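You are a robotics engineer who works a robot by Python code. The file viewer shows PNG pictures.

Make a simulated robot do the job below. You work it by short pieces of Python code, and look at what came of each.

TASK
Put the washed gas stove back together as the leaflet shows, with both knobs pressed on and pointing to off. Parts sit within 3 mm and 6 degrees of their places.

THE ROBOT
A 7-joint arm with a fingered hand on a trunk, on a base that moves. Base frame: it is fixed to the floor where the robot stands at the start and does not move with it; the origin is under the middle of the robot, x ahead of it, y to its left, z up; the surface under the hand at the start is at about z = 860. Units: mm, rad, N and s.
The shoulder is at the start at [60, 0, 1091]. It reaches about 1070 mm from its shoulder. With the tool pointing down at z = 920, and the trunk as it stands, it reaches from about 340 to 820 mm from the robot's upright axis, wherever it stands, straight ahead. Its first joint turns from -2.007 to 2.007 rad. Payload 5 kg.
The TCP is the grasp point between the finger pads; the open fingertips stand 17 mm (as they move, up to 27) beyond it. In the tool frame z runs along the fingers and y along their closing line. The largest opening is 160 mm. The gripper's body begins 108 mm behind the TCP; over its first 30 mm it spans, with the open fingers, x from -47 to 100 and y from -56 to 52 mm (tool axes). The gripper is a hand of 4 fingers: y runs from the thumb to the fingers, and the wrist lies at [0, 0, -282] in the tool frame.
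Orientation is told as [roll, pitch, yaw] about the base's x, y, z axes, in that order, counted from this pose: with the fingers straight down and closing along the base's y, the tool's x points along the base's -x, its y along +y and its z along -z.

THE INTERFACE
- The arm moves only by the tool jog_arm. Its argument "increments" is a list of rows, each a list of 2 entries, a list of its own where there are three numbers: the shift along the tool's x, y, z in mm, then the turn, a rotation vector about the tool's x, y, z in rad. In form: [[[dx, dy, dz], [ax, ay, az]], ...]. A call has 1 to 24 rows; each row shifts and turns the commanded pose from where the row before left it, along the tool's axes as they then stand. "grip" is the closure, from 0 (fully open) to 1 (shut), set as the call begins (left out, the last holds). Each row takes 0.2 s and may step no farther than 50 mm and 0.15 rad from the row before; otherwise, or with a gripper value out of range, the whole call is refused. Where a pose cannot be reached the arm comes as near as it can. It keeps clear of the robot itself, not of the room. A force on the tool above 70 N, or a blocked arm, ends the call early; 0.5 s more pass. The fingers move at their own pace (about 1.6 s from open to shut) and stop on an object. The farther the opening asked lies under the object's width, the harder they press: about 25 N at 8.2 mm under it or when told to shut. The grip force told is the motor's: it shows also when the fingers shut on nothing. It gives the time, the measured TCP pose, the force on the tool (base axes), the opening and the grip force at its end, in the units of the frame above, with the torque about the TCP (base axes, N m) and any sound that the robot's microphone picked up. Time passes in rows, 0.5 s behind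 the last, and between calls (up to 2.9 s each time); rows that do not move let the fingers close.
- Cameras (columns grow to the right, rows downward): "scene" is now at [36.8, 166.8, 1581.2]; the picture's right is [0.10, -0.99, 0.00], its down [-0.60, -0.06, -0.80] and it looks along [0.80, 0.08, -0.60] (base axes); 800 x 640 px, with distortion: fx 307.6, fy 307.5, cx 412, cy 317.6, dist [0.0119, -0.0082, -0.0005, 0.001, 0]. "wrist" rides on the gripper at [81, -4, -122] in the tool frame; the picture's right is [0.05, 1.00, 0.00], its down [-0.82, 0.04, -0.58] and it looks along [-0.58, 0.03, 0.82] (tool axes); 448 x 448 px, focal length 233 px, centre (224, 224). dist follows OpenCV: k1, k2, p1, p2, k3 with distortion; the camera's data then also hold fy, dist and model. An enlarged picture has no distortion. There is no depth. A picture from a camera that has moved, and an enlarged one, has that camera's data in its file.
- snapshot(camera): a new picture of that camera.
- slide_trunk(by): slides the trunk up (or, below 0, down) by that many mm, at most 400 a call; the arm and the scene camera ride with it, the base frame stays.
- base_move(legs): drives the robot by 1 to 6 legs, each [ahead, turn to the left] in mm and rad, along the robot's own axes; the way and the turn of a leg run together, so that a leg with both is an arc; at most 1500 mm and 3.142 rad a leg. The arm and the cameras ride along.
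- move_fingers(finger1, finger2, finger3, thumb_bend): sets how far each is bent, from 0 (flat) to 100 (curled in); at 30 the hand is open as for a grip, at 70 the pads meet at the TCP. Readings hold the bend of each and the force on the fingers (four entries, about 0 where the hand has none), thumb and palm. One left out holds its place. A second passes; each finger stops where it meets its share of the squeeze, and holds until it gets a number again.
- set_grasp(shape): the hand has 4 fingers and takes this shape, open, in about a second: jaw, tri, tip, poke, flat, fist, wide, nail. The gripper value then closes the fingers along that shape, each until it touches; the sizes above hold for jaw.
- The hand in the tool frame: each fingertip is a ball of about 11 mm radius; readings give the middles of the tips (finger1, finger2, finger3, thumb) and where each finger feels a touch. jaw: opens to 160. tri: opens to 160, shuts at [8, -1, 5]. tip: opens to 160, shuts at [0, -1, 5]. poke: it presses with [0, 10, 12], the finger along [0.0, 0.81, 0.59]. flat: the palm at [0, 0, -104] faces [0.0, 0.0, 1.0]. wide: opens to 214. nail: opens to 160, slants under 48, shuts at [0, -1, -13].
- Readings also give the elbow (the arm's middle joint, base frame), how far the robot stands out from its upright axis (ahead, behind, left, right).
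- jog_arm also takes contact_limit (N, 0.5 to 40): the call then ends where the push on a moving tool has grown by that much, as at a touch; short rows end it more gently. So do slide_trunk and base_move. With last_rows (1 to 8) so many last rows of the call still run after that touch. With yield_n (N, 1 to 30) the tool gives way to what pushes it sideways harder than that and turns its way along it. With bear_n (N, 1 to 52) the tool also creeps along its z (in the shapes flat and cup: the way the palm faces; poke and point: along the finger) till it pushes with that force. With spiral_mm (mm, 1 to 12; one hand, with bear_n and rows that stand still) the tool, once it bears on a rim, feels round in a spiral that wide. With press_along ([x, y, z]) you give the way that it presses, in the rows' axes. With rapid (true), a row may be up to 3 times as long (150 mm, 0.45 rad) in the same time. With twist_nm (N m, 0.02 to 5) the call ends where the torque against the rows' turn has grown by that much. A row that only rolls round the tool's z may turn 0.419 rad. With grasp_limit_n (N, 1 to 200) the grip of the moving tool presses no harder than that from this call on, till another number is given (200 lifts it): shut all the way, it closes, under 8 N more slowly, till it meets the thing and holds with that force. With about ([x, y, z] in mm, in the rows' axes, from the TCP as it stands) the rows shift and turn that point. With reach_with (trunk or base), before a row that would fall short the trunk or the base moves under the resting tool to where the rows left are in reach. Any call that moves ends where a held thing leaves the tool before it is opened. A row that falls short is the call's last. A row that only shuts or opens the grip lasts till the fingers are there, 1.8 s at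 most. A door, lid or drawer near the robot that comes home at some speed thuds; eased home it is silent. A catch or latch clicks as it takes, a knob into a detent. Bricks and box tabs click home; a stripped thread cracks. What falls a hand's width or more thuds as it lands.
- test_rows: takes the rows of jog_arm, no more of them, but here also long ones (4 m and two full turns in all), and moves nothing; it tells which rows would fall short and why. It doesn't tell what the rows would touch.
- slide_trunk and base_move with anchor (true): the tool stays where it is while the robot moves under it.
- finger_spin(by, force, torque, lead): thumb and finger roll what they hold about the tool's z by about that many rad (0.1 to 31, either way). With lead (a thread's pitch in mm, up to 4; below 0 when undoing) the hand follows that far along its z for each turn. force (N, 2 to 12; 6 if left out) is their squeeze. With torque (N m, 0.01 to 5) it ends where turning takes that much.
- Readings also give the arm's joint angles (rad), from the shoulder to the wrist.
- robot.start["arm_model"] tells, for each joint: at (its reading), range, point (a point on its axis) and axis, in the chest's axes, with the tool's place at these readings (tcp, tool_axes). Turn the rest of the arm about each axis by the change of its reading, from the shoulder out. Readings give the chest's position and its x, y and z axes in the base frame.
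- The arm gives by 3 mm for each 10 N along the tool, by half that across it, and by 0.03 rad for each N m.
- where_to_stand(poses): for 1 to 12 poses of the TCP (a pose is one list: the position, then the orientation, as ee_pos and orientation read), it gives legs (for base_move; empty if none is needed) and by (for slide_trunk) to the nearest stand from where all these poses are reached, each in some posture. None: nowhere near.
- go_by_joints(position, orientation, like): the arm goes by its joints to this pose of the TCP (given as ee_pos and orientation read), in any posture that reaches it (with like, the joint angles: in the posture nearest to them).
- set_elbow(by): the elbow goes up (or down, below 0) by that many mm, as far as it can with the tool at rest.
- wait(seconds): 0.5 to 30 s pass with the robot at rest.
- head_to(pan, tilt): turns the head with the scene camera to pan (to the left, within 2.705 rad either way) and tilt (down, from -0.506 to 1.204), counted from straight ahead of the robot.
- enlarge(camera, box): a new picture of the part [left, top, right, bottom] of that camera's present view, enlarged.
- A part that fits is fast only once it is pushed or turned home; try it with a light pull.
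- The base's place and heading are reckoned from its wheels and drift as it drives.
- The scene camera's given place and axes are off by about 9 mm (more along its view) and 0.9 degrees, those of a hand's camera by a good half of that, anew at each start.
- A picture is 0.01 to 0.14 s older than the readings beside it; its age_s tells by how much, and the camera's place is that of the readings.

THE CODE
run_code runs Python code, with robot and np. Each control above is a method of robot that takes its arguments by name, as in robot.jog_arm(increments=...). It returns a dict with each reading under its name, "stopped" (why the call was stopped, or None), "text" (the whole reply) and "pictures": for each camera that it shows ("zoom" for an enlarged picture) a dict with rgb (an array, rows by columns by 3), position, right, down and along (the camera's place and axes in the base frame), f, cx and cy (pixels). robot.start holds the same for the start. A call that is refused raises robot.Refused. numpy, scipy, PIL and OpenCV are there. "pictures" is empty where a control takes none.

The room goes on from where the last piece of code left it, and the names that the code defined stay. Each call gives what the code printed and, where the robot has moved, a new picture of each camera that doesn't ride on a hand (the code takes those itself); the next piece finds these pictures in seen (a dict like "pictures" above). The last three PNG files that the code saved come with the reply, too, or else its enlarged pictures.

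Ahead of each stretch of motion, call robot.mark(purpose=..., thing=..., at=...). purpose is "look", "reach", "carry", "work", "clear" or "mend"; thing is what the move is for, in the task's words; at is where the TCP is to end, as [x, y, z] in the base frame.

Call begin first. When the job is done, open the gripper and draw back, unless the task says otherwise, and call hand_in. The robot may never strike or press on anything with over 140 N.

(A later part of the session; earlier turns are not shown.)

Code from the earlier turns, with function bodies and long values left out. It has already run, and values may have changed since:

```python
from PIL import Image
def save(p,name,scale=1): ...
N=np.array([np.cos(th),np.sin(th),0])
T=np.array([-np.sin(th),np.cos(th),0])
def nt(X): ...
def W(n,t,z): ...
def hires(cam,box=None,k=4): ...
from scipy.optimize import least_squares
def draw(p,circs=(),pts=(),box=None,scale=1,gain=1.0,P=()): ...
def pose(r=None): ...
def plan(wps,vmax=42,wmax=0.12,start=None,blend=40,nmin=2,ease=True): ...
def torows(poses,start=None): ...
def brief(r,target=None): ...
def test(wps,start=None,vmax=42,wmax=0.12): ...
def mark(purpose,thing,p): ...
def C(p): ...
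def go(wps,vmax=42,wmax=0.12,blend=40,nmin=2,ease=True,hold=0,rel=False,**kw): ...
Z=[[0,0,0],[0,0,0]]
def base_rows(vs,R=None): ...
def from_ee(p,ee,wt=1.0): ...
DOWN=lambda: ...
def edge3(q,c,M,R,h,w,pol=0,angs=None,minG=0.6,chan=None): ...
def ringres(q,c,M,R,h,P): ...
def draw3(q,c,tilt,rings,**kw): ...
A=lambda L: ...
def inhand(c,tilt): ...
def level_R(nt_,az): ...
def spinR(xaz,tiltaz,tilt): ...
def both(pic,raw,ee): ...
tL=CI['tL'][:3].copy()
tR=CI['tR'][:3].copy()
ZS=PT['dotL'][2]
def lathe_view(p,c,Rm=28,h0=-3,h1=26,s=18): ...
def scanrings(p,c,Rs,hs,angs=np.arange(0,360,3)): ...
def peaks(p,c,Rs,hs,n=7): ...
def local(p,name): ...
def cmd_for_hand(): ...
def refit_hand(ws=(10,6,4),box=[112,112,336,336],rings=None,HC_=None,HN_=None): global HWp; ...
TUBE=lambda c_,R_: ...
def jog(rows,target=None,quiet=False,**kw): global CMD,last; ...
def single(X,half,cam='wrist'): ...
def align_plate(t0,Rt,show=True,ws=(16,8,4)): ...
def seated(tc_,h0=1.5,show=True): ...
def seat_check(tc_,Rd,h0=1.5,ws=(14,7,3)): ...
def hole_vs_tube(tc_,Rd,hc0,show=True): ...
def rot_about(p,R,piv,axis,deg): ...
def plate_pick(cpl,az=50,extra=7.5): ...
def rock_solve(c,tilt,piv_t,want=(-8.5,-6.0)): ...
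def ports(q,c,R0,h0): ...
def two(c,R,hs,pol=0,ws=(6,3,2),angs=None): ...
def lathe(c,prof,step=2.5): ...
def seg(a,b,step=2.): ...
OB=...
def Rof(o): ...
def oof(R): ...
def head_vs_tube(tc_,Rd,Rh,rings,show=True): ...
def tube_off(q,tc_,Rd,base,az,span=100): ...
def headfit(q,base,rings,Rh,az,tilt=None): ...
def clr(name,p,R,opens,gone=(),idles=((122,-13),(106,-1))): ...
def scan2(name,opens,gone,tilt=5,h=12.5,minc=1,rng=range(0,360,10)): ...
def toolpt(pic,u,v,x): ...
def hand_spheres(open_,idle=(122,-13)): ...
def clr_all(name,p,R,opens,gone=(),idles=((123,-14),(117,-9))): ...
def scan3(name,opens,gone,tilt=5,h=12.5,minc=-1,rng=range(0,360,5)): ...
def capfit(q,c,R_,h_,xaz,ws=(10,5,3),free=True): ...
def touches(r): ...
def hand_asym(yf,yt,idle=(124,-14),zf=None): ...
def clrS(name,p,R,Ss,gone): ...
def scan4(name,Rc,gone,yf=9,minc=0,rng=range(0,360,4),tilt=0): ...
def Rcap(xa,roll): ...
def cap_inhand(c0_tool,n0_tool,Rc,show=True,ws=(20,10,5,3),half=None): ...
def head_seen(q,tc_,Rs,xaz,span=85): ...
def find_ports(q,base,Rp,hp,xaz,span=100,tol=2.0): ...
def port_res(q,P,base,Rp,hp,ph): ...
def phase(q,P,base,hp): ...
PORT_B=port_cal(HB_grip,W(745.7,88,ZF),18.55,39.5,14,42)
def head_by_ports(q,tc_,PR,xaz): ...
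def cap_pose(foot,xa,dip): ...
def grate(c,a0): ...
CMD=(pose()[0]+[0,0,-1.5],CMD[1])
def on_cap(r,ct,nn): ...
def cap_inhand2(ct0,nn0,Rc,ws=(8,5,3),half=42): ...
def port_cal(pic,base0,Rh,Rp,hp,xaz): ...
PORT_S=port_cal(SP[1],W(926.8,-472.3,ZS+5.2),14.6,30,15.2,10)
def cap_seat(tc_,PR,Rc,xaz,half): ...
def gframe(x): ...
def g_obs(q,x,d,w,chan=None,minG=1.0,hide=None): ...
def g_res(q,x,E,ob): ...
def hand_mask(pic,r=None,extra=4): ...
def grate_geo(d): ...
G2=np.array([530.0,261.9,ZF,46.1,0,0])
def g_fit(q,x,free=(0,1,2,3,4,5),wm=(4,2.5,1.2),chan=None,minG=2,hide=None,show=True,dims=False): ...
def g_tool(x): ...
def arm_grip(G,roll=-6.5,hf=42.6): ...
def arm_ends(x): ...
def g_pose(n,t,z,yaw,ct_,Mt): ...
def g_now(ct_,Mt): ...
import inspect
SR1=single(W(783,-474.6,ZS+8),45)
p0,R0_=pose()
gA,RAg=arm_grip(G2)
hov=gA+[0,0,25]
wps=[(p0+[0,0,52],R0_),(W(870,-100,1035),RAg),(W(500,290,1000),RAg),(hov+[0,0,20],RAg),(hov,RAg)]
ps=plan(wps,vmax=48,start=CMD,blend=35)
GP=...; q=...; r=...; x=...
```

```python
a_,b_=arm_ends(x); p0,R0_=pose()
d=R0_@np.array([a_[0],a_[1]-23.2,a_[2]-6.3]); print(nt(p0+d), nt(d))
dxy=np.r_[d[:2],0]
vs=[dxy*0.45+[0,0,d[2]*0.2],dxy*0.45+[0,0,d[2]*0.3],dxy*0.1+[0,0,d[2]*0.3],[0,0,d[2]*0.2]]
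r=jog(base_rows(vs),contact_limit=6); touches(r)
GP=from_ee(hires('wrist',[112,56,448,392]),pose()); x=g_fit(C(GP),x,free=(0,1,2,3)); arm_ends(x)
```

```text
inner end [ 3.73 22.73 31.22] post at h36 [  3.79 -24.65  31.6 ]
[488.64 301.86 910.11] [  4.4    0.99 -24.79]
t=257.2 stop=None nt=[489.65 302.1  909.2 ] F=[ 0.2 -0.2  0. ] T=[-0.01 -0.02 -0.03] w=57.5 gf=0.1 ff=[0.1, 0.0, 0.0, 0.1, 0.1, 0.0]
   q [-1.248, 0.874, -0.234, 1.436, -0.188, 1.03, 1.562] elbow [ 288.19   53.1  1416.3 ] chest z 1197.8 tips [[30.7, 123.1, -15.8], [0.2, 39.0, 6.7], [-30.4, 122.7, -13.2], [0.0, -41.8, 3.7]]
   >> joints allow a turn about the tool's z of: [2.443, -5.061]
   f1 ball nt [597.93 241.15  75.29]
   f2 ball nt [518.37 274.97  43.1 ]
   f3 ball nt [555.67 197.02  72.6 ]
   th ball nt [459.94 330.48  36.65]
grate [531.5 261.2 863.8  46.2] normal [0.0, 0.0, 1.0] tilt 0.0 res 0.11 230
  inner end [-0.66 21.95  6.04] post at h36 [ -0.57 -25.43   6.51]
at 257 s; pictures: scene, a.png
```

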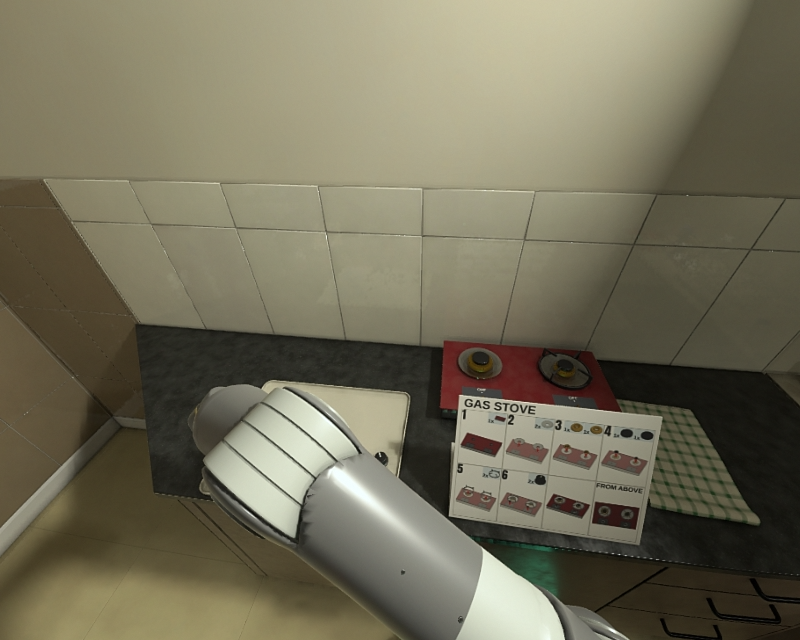

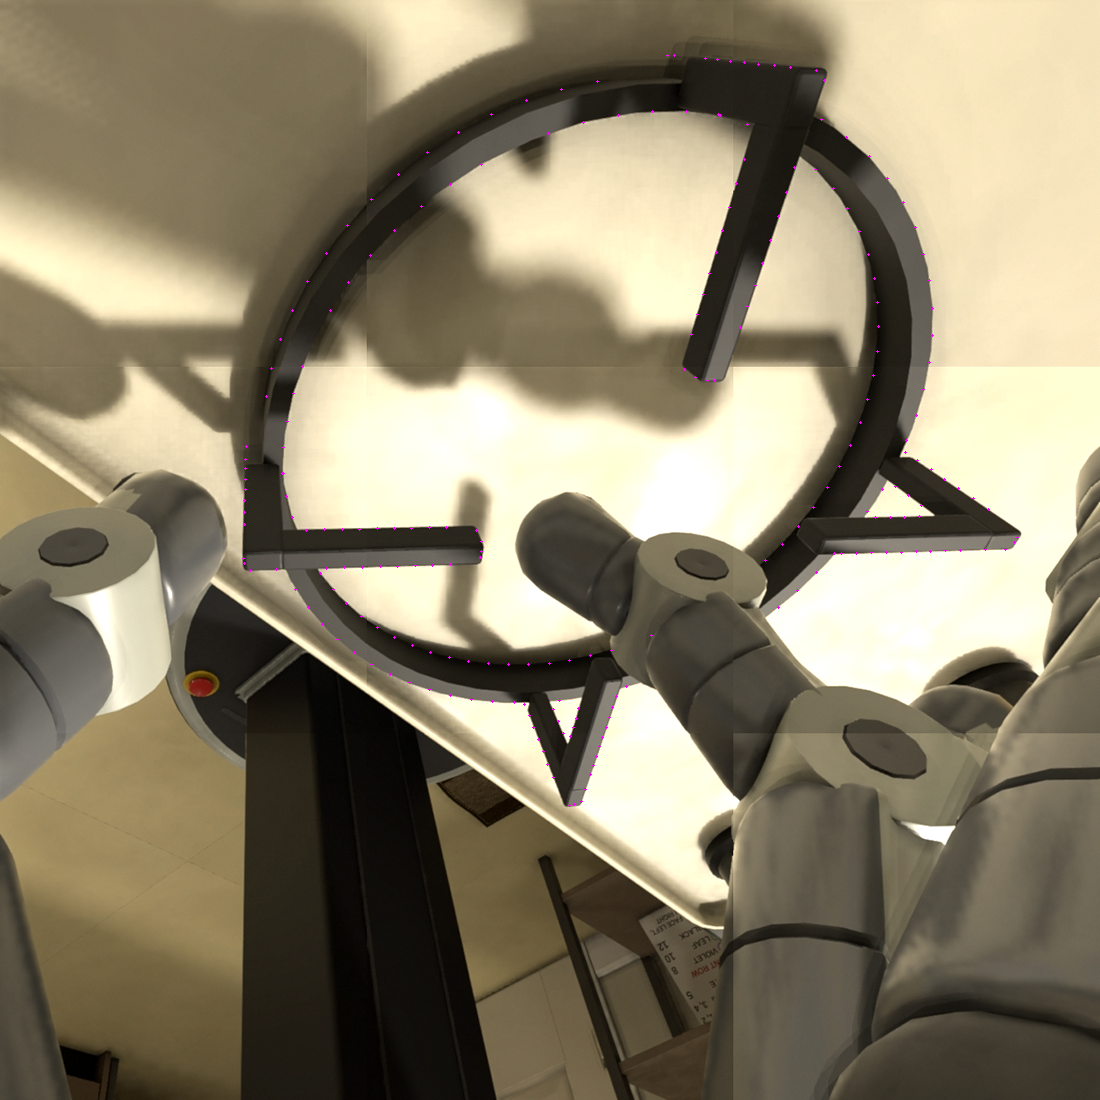

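```python
r=jog([Z],grip=1-34/160,grasp_limit_n=22); touches(r)
if r['finger forces'][1]<15:
    r=jog([Z,Z]); touches(r)
if r['finger forces'][1]>12 and r['gripper_width']>38:
    mark('carry','second grate onto the left burner',W(879,-160,974))
    r=jog(base_rows([[0,0,3],[0,0,7],[0,0,12],[0,0,14]])); touches(r)
GP=from_ee(hires('wrist',[112,56,448,392]),pose()); xg=x.copy(); xg[2]+=pose()[0][2]-909.2; x=g_fit(C(GP),xg); arm_ends(x); ct_,Mt=g_tool(x)
```

```text
t=258.7 stop=None nt=[489.56 302.14 909.1 ] F=[-0.4  0.   0.1] T=[0.05 0.05 0.  ] w=43.3 gf=22.3 ff=[0.0, 19.6, 0.1, 0.0, 19.2, 0.0]
   q [-1.246, 0.873, -0.234, 1.438, -0.187, 1.028, 1.56] elbow [ 291.07   49.73 1417.6 ] chest z 1197.8 tips [[29.3, 110.9, -4.2], [-0.1, 29.1, 6.5], [-30.1, 106.5, -1.0], [0.4, -34.5, 3.6]]
   >> mean force: [0.08, -0.15, -0.12]
   >> touch: [-, [0.2, 22.0, 5.1], -, [-0.7, -24.9, 5.1]]
   >> joints allow a turn about the tool's z of: [2.443, -5.061]
   f1 ball nt [588.98 247.37  62.09]
   f2 ball nt [510.9  281.56  41.98] touch h 42.6 d [ 0.3 -7.1 -1.4]
   f3 ball nt [545.   207.26  58.22]
   th ball nt [465.4  325.87  37.57] touch h 37.2 d [-1.1  9.6  1.5]
t=259.9 stop=None nt=[489.62 302.87 946.3 ] F=[ 0.  -0.1 -2.2] T=[0.05 0.14 0.01] w=42.7 gf=21.9 ff=[0.0, 19.8, 0.0, 0.1, 19.6, 0.0]
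   q [-1.25, 0.82, -0.243, 1.429, -0.211, 1.1, 1.532] elbow [ 285.17   38.93 1433.7 ] chest z 1197.8 tips [[29.9, 94.3, 5.2], [-0.1, 29.1, 6.5], [-30.4, 108.9, -1.0], [0.4, -34.5, 3.6]]
   >> touch: [-, [0.3, 22.2, 5.9], -, [-0.2, -25.5, 4.7]]
   >> joints allow a turn about the tool's z of: [2.618, -4.887]
   f1 ball nt [578.42 259.28  87.7 ]
   f2 ball nt [510.98 282.32  79.06] touch h 78.9 d [ 0.4 -6.9 -0.6]
   f3 ball nt [546.71 206.13  95.24]
   th ball nt [465.43 326.6   74.9 ] touch h 74.8 d [-0.6  9.   1.1]
grate [531.1 263.1 898.8  46.2] normal [0.017, -0.029, 0.999] tilt 1.9 res 0.11 202
  inner end [-0.46 22.17  6.84] post at h36 [ -0.36 -25.21   6.07]
  in tool: foot centre [-0.29 51.81 53.55] post corners [ -0.41 -23.88  -3.13] [ -0.65 140.42  20.56]
at 260 s; pictures: scene, a.png
```

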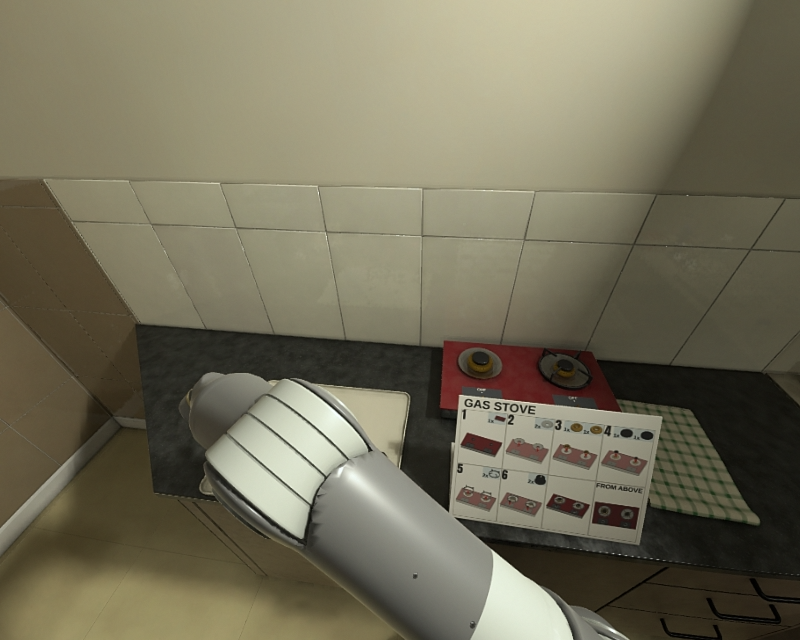

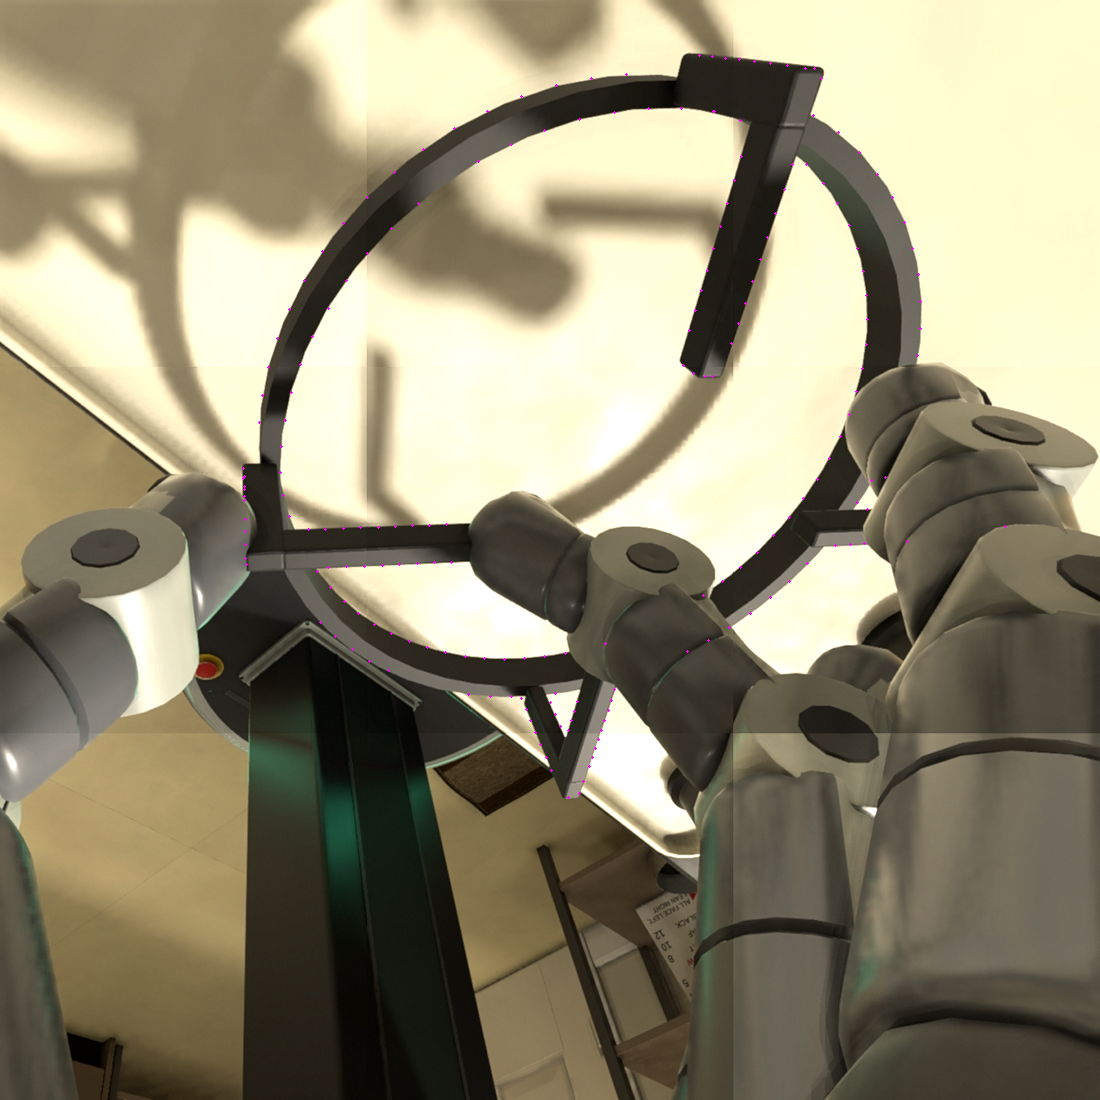

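```python
tl=nt(np.r_[tL[:2],ZS]); print(tl)
gp=lambda n,t,z:g_pose(n,t,z,46.15,ct_,Mt)
mark('carry','second grate onto the left burner',gp(tl[0],tl[1],ZS)[0])
wps=[gp(600,230,975),gp(880,-40,992),gp(tl[0],tl[1],990),gp(tl[0],tl[1],953)]
r=go(wps,vmax=38,blend=50,hold=1); touches(r)
GP=from_ee(hires('wrist',[112,56,448,392]),pose()); q=C(GP); x=g_fit(q,g_now(ct_,Mt),chan=(1,0,0),minG=1.5)
hb_,P=head_by_ports(q,tL,PORT_B,90); arm_ends(x)
```

```text
[ 922.87 -201.28  928.72]
t=264.6 stop=None nt=[ 881.63 -158.79  999.3 ] F=[ 0.3  0.  -2.3] T=[ 0.05  0.18 -0.04] w=42.3 gf=22.2 ff=[0.0, 19.8, 0.0, 0.0, 19.7, 0.0] err=[0.94 1.35 0.69] rot=[ 0.06 -0.07  0.27]
   q [-0.319, 0.836, -0.291, 1.26, -0.199, 1.159, 0.553] elbow [ 488.49 -156.71 1434.2 ] chest z 1197.8 tips [[29.9, 94.3, 5.2], [-0.1, 29.1, 6.5], [-30.4, 108.9, -1.0], [0.4, -34.5, 3.6]]
   >> touch: [-, [0.5, 21.7, 4.9], -, [0.5, -24.3, 4.9]]
   >> joints allow a turn about the tool's z of: [3.665, -3.84]
   f1 ball nt [ 970.47 -201.83  143.57]
   f2 ball nt [ 903.12 -179.34  133.04] touch h 133.6 d [ 0.6 -7.4 -1.6]
   f3 ball nt [ 938.83 -254.88  152.04]
   th ball nt [ 857.49 -135.38  126.78] touch h 127.0 d [ 0.1 10.2  1.3]
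grate [ 924.4 -199.1  953.1   46.6] normal [-0.003, -0.011, 1.0] tilt 0.7 res 0.12 208
head base [ 922.82 -201.01  933.95] 24 0.527 | at known height [ 922.83 -201.14  933.72] 0.519
  inner end [-0.28 22.18  7.24] post at h36 [ -0.3  -25.19   6.19]
at 265 s; pictures: scene, a.png
```

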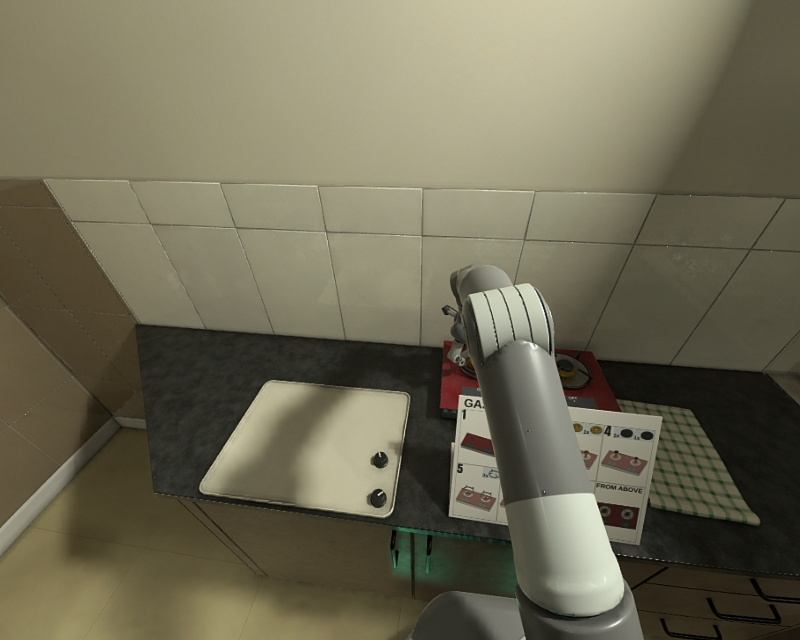

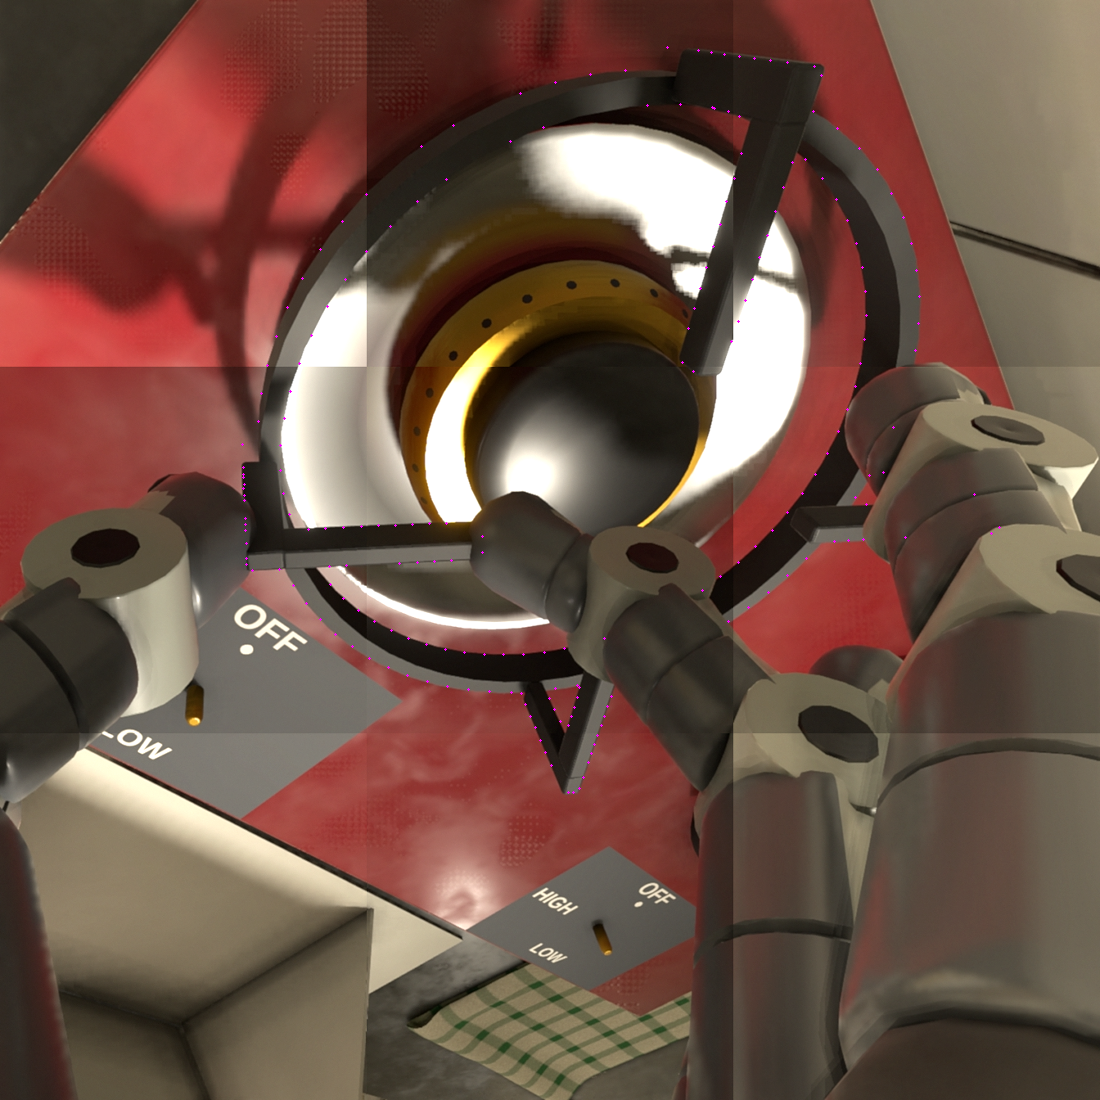

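```python
print(PORT_B)
base=np.r_[tL[:2],ZS+5]
s_=least_squares(lambda x_:port_res(q,P,x_[:3],*PORT_B,x_[3]),np.r_[base,phase(q,P,base,PORT_B[1])],loss='cauchy',f_scale=0.15,x_scale=[1,1,1,.03]); print(s_.fun.round(2))
c=np.r_[hb_[:2],ZS+1]
it=edge3(q,c,np.eye(3),72.1,10.9,12,-1,minG=3)
s2=least_squares(lambda v:ringres(q,np.r_[v,ZS+1],np.eye(3),72.1,10.9,it),c[:2],loss='cauchy',f_scale=0.3); print('plate',nt(np.r_[s2.x,ZS]),np.median(np.abs(s2.fun)),len(it))
Image.fromarray(draw(q,circs=[(np.r_[s2.x,ZS+11.9],72.1)],P=[it,P],box=[250,80,1150,900],scale=1.3,gain=1.2)).save('a.png')
cL_hover=single(np.r_[tL[:2],ZS+21],48); SL1=single(W(778,-204,ZS+8),45)
```

```text
[40.01 15.18]
[ 0.01 -0.    0.01 -0.01  0.04 -0.02 -0.58  4.78 -0.02 -0.    0.02  0.07  0.01 -0.06 -2.81 -3.71  0.04 -0.02 -2.3  -4.47 -0.02  0.01  0.41 -2.67
 -0.89 -4.23  3.1   1.57 -0.04  0.    1.   -4.19 -0.48 -5.14  2.14  2.54 -1.38  1.09 -0.01  0.02  1.08  3.76 -0.04 -0.02  2.07 -4.59  0.95  0.97]
plate [ 921.98 -200.29  928.72] 1.1250925424397167 61
at 265 s; pictures: a.png
```

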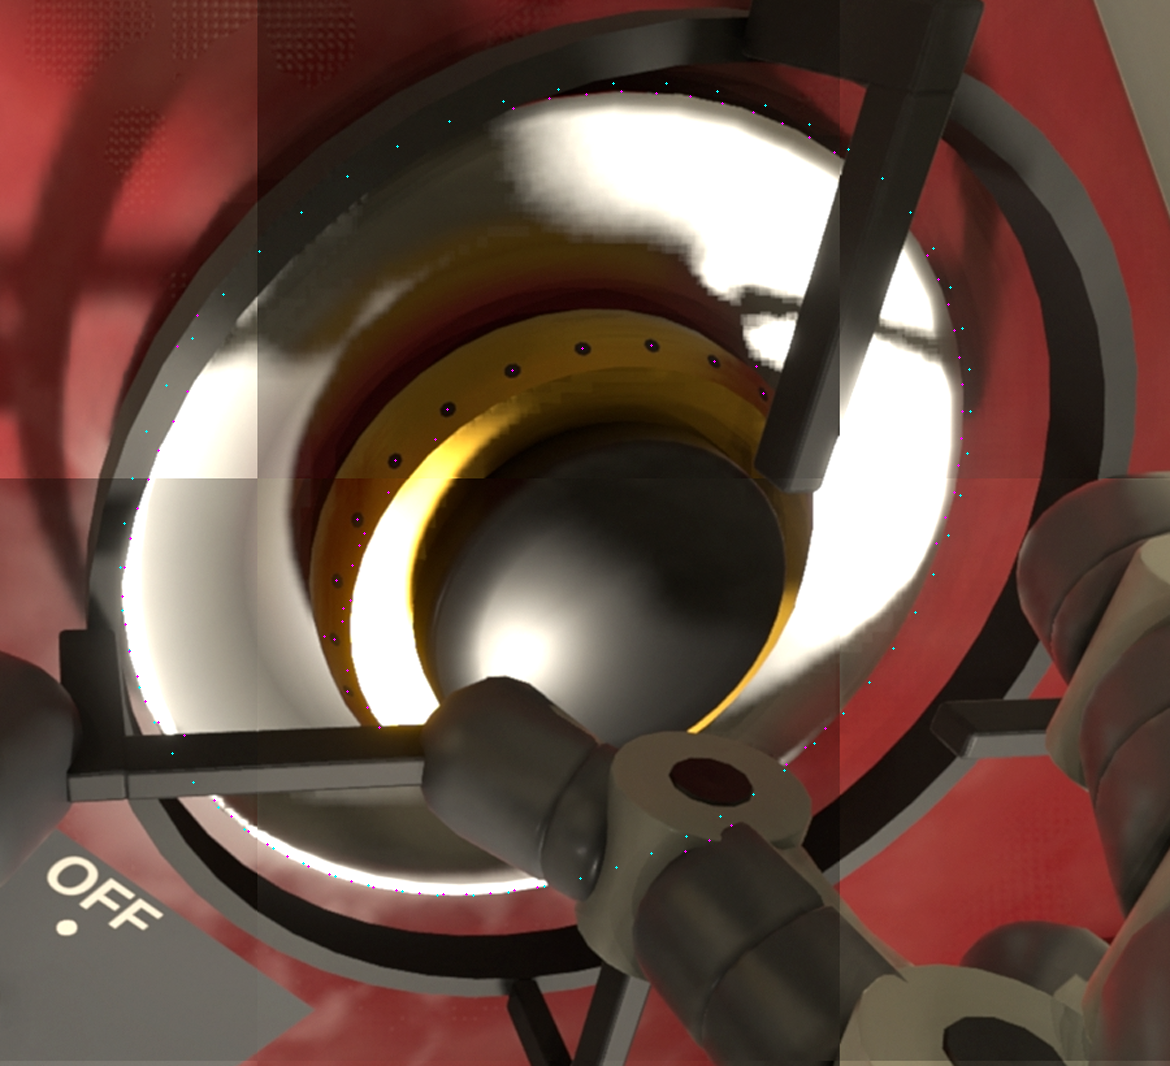

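```python
ct_,Mt=g_tool(x)
tgt=np.array([922.6,-201.0]); d=(tgt[0]-x[0])*N+(tgt[1]-x[1])*T
r=jog(base_rows([d*0.5+[0,0,-2.5],d*0.5+[0,0,-4],[0,0,-3.5]]),contact_limit=3.5); print(g_now(ct_,Mt))
GP=from_ee(hires('wrist',[112,56,448,392]),pose()); q=C(GP); x=g_fit(q,g_now(ct_,Mt),chan=(1,0,0),minG=1.5)
hb_,P=head_by_ports(q,tL,PORT_B,90); ct_,Mt=g_tool(x)
```

```text
in tool: foot centre [ 0.4  51.54 54.12] post corners [ -0.43 -23.8   -3.01] [ -0.07 140.35  21.65]
t=265.6 stop=None nt=[ 879.74 -161.17  989.7 ] F=[ 0.4 -0.2 -2.9] T=[ 0.06  0.17 -0.01] w=42.3 gf=21.8 ff=[0.1, 19.7, 0.1, 0.0, 19.7, 0.0]
   q [-0.319, 0.843, -0.29, 1.276, -0.19, 1.129, 0.562] elbow [ 490.1  -152.83 1426.2 ] chest z 1197.8 tips [[29.9, 94.3, 5.2], [-0.1, 29.1, 6.5], [-30.4, 108.9, -1.0], [0.4, -34.5, 3.6]]
   >> touch: [-, [0.3, 22.4, 5.6], -, [0.5, -24.9, 5.0]]
   >> joints allow a turn about the tool's z of: [3.665, -4.014]
[ 922.53 -201.47  943.54   46.63    0.01    0.  ]
grate [ 922.1 -201.8  943.6   46.5] normal [0.008, -0.002, 1.0] tilt 0.5 res 0.12 219
head base [ 922.94 -201.72  934.91] 20 0.148 | at known height [ 922.9  -202.35  933.72] 0.377
  in tool: foot centre [-0.16 51.48 54.08] post corners [ -0.19 -23.78  -3.17] [ -0.11 140.34  21.76]
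at 266 s; pictures: scene, a.png
```

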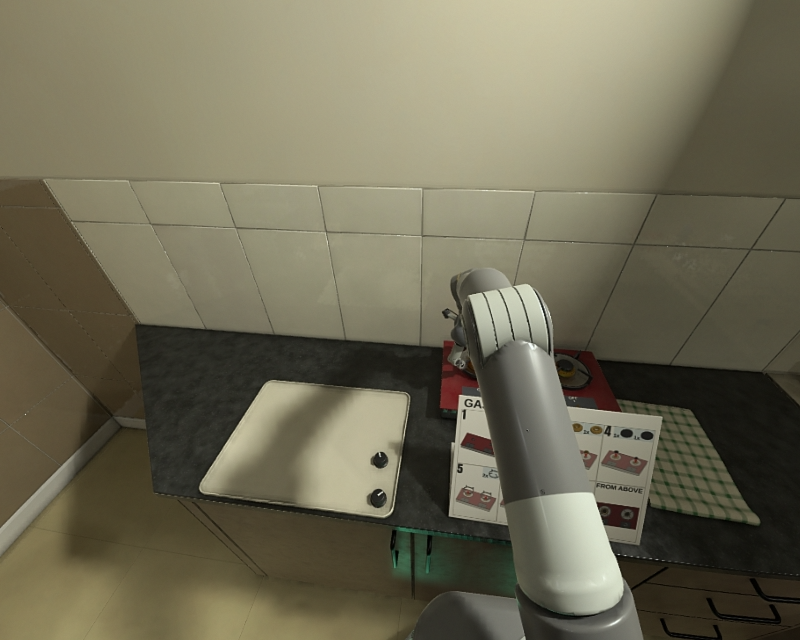

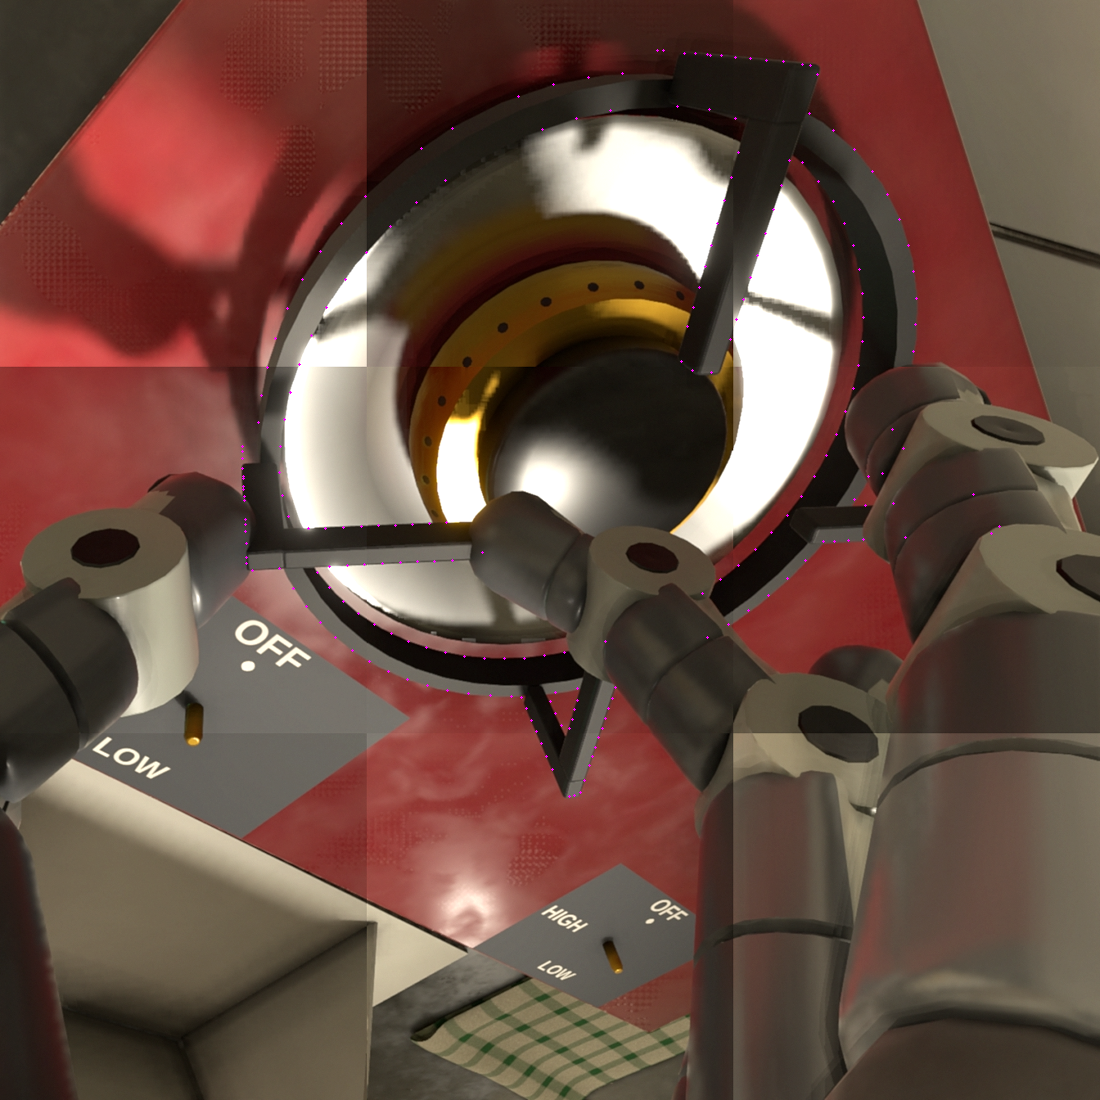

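```python
dz=[2.5,2.5,2,2,1.5,1,1,1,1,1,1]
vs=[np.array([0,0,-d_])+(0.4*N if i==0 else 0) for i,d_ in enumerate(dz)]
r=jog(base_rows(vs),contact_limit=3.5); touches(r); print(g_now(ct_,Mt))
GP=from_ee(hires('wrist',[112,56,448,392]),pose()); q=C(GP); x=g_fit(q,g_now(ct_,Mt),chan=(1,0,0),minG=1.5)
hb_,P=head_by_ports(q,tL,PORT_B,90); arm_ends(x)
```

```text
t=268.7 stop=stopped in row 11: the force on the tool changed by as much as was asked; the commanded pose now lies on the row's line, as far along as the tool got nt=[ 880.47 -160.38  974.1 ] F=[-0.6 -0.8 -1.6] T=[0.04 0.15 0.  ] w=42.3 gf=22.1 ff=[0.0, 20.0, 0.0, 0.0, 20.0, 0.1]
   q [-0.316, 0.864, -0.286, 1.279, -0.178, 1.101, 0.571] elbow [ 497.4  -156.41 1422.2 ] chest z 1197.8 tips [[29.9, 94.3, 5.2], [-0.1, 29.1, 6.5], [-30.4, 108.9, -1.0], [-0.8, -35.0, 3.6]]
   >> touch: [-, [-0.1, 21.8, 4.5], -, [-0.2, -25.0, 4.1]]
   >> joints allow a turn about the tool's z of: [3.491, -4.014]
   >> stopped in row 11: the force on the tool changed by as much as was asked; the commanded pose now lies on the row's line, as far along as the tool got
   f1 ball nt [ 969.32 -203.42  118.37]
   f2 ball nt [ 901.97 -180.93  107.84] touch h 108.8 d [ 0.  -7.3 -2. ]
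   f3 ball nt [ 937.67 -256.47  126.84]
   th ball nt [ 855.15 -137.5   101.52] touch h 102.5 d [ 0.6 10.   0.5]
[ 922.82 -201.04  927.96   46.53   -0.      0.01]
grate [ 923.4 -200.2  927.    46.8] normal [-0.023, -0.03, 0.999] tilt 2.2 res 0.31 161
head base [ 922.9  -200.64  933.89] 25 0.675 | at known height [ 922.89 -200.75  933.72] 0.651
  inner end [-1.11 21.8   8.22] post at h36 [ -1.08 -25.57   7.22]
at 269 s; pictures: scene, a.png
```

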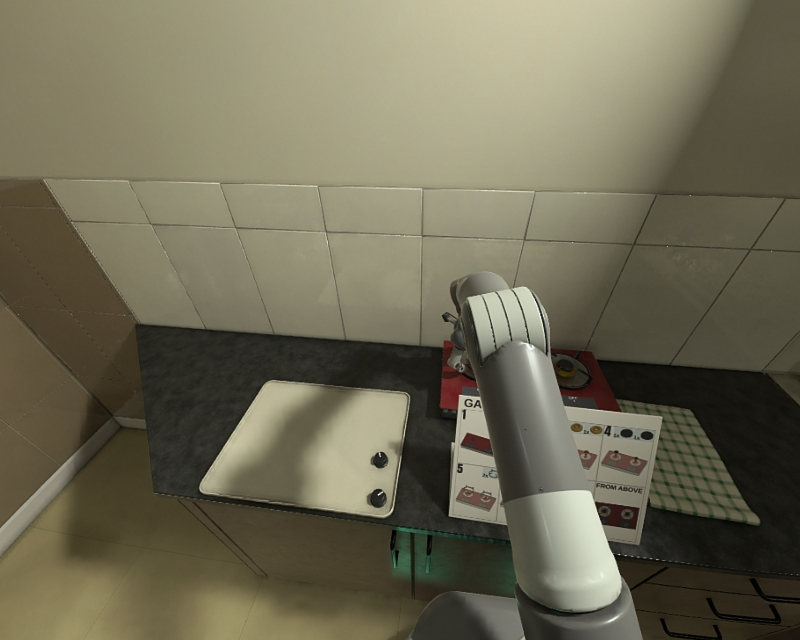

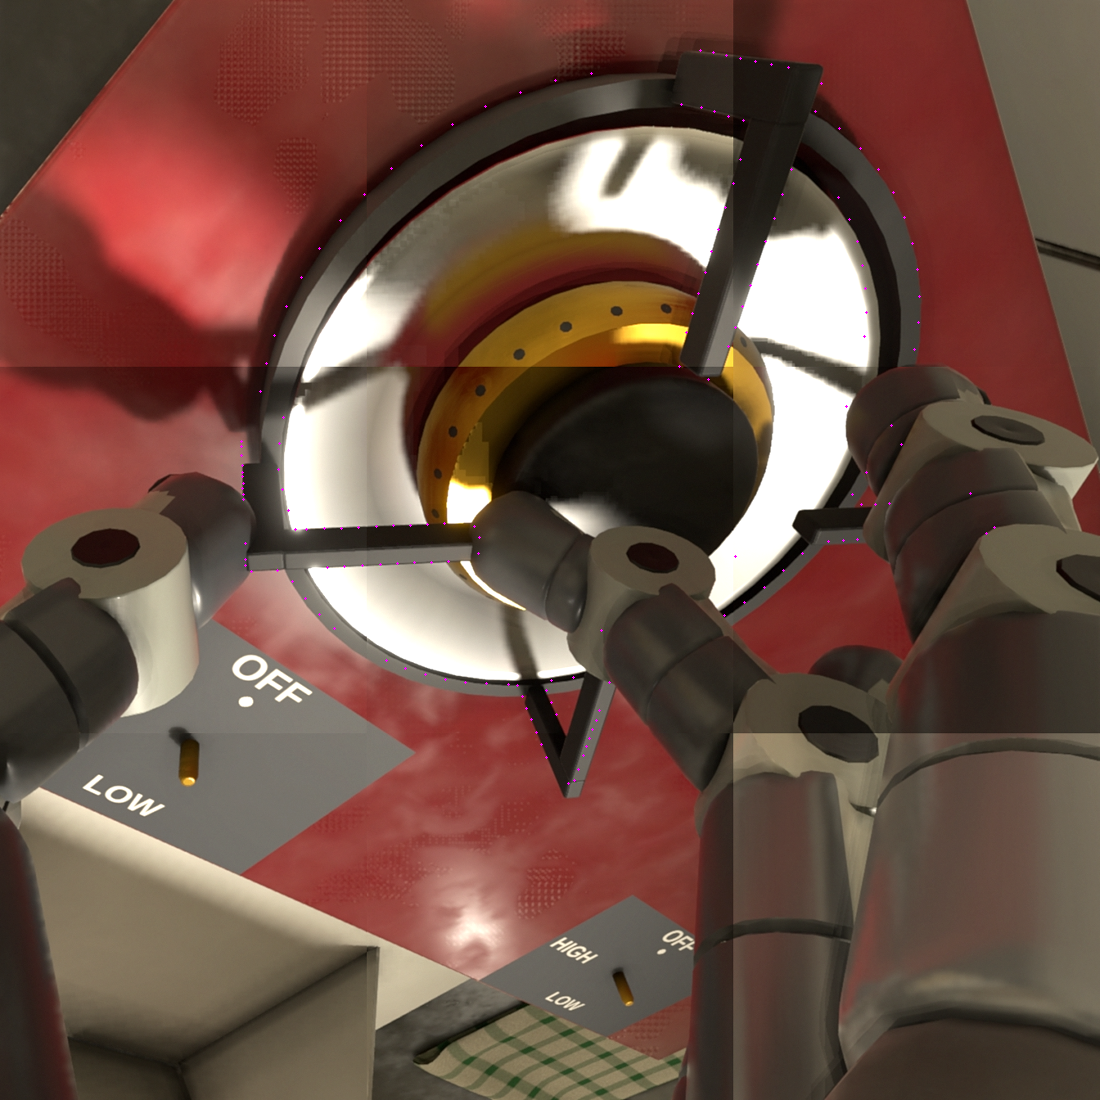

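```python
p0,R0_=pose(); mark('clear','grate on the left burner',p0+[0,0,45]); xn=g_now(ct_,Mt)
r=jog(base_rows([[0,0,0.5],[0,0,1.0]])+[Z],grip=1-50/160); touches(r)
GP=from_ee(hires('wrist',[112,56,448,392]),pose()); q=C(GP); xn[4:]=0; xn[2]=928.7; x=g_fit(q,xn,free=(0,1,2,3),wm=(2,1.2),chan=(1,0,0),minG=1.5)
hb_,P=head_by_ports(q,tL,PORT_B,90); arm_ends(x)
SL2=single(W(778,-204,ZS+8),45)
```

```text
t=269.8 stop=None nt=[ 880.34 -159.9   974.6 ] F=[0.2 0.8 1.7] T=[ 0.   -0.06 -0.04] w=47.2 gf=0.1 ff=[0.0, 0.9, 0.0, 0.1, 0.4, 0.0]
   q [-0.316, 0.864, -0.286, 1.279, -0.178, 1.101, 0.572] elbow [ 494.63 -156.09 1419.4 ] chest z 1197.8 tips [[29.9, 94.3, 5.2], [0.4, 31.4, 6.9], [-30.4, 108.9, -1.0], [0.2, -37.0, 3.6]]
   >> touch: [-, [-1.1, 30.2, 16.1], -, [0.4, -25.2, 5.8]]
   >> joints allow a turn about the tool's z of: [3.491, -4.014]
   f1 ball nt [ 969.15 -203.01  118.81]
   f2 ball nt [ 903.84 -181.72  108.28] touch h 99.0 d [-1.5 -1.2  9.2]
   f3 ball nt [ 937.47 -256.02  127.4 ]
   th ball nt [ 854.28 -134.92  101.73] touch h 101.2 d [ 0.2 11.8  2.2]
grate [ 922.7 -200.7  928.6   46.5] normal [0.0, 0.0, 1.0] tilt 0.0 res 0.17 178
head base [ 922.79 -200.66  933.95] 27 1.241 | at known height [ 922.78 -200.73  933.72] 0.928
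  inner end [-0.41 22.04  7.21] post at h36 [ -0.42 -25.33   6.4 ]
at 270 s; pictures: scene, a.png
```

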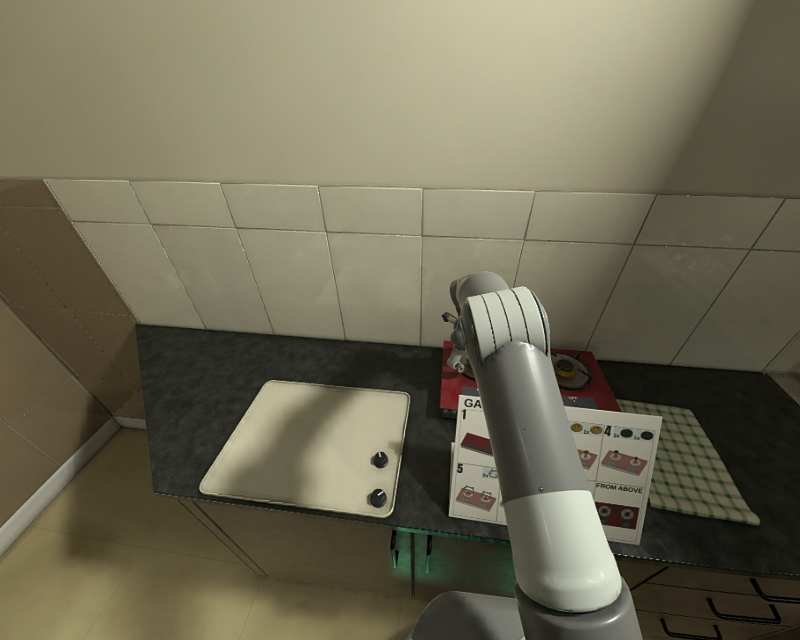

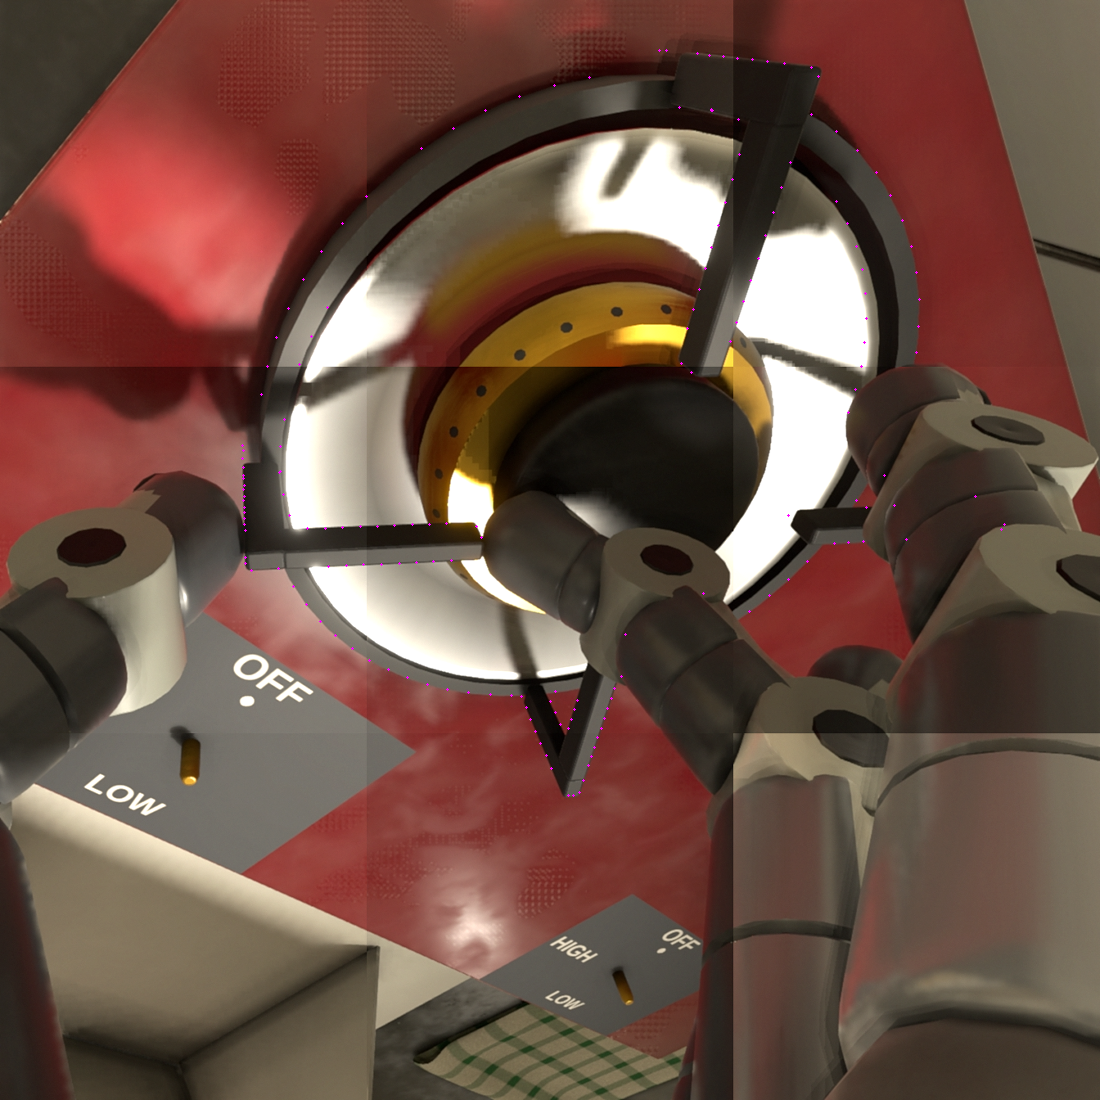

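```python
r=jog(base_rows([[0,0,6],[0,0,12],[0,0,15],[0,0,14]]),grip=1-56/160)
GP=from_ee(hires('wrist',[112,112,448,448]),pose()); q=C(GP); xl=g_fit(q,x,wm=(2.5,1.2),chan=(1,0,0),minG=1.5)
hb_,P=head_by_ports(q,tL,PORT_B,90); GPl=GP
SL3=single(W(778,-204,ZS+8),45); capL=single(np.r_[tL[:2],ZS+21],50); save(capL,'b.png',2)
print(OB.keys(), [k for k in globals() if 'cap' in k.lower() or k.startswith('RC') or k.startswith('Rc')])
```

```text
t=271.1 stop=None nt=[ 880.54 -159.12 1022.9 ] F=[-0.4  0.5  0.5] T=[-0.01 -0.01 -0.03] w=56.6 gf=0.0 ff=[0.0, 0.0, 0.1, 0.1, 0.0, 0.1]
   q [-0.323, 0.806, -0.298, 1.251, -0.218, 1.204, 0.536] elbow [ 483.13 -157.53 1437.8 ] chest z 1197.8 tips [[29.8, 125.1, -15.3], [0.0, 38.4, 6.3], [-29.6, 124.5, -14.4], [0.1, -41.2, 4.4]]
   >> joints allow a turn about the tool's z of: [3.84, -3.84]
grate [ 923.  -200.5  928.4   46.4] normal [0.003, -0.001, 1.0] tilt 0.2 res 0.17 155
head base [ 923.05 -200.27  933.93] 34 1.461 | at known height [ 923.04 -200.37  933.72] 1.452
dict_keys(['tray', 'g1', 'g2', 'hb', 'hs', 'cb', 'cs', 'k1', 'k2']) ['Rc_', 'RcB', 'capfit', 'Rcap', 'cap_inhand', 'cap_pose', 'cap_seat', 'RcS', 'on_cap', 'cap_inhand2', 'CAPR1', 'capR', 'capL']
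at 271 s; pictures: scene, a.png, b.png
```

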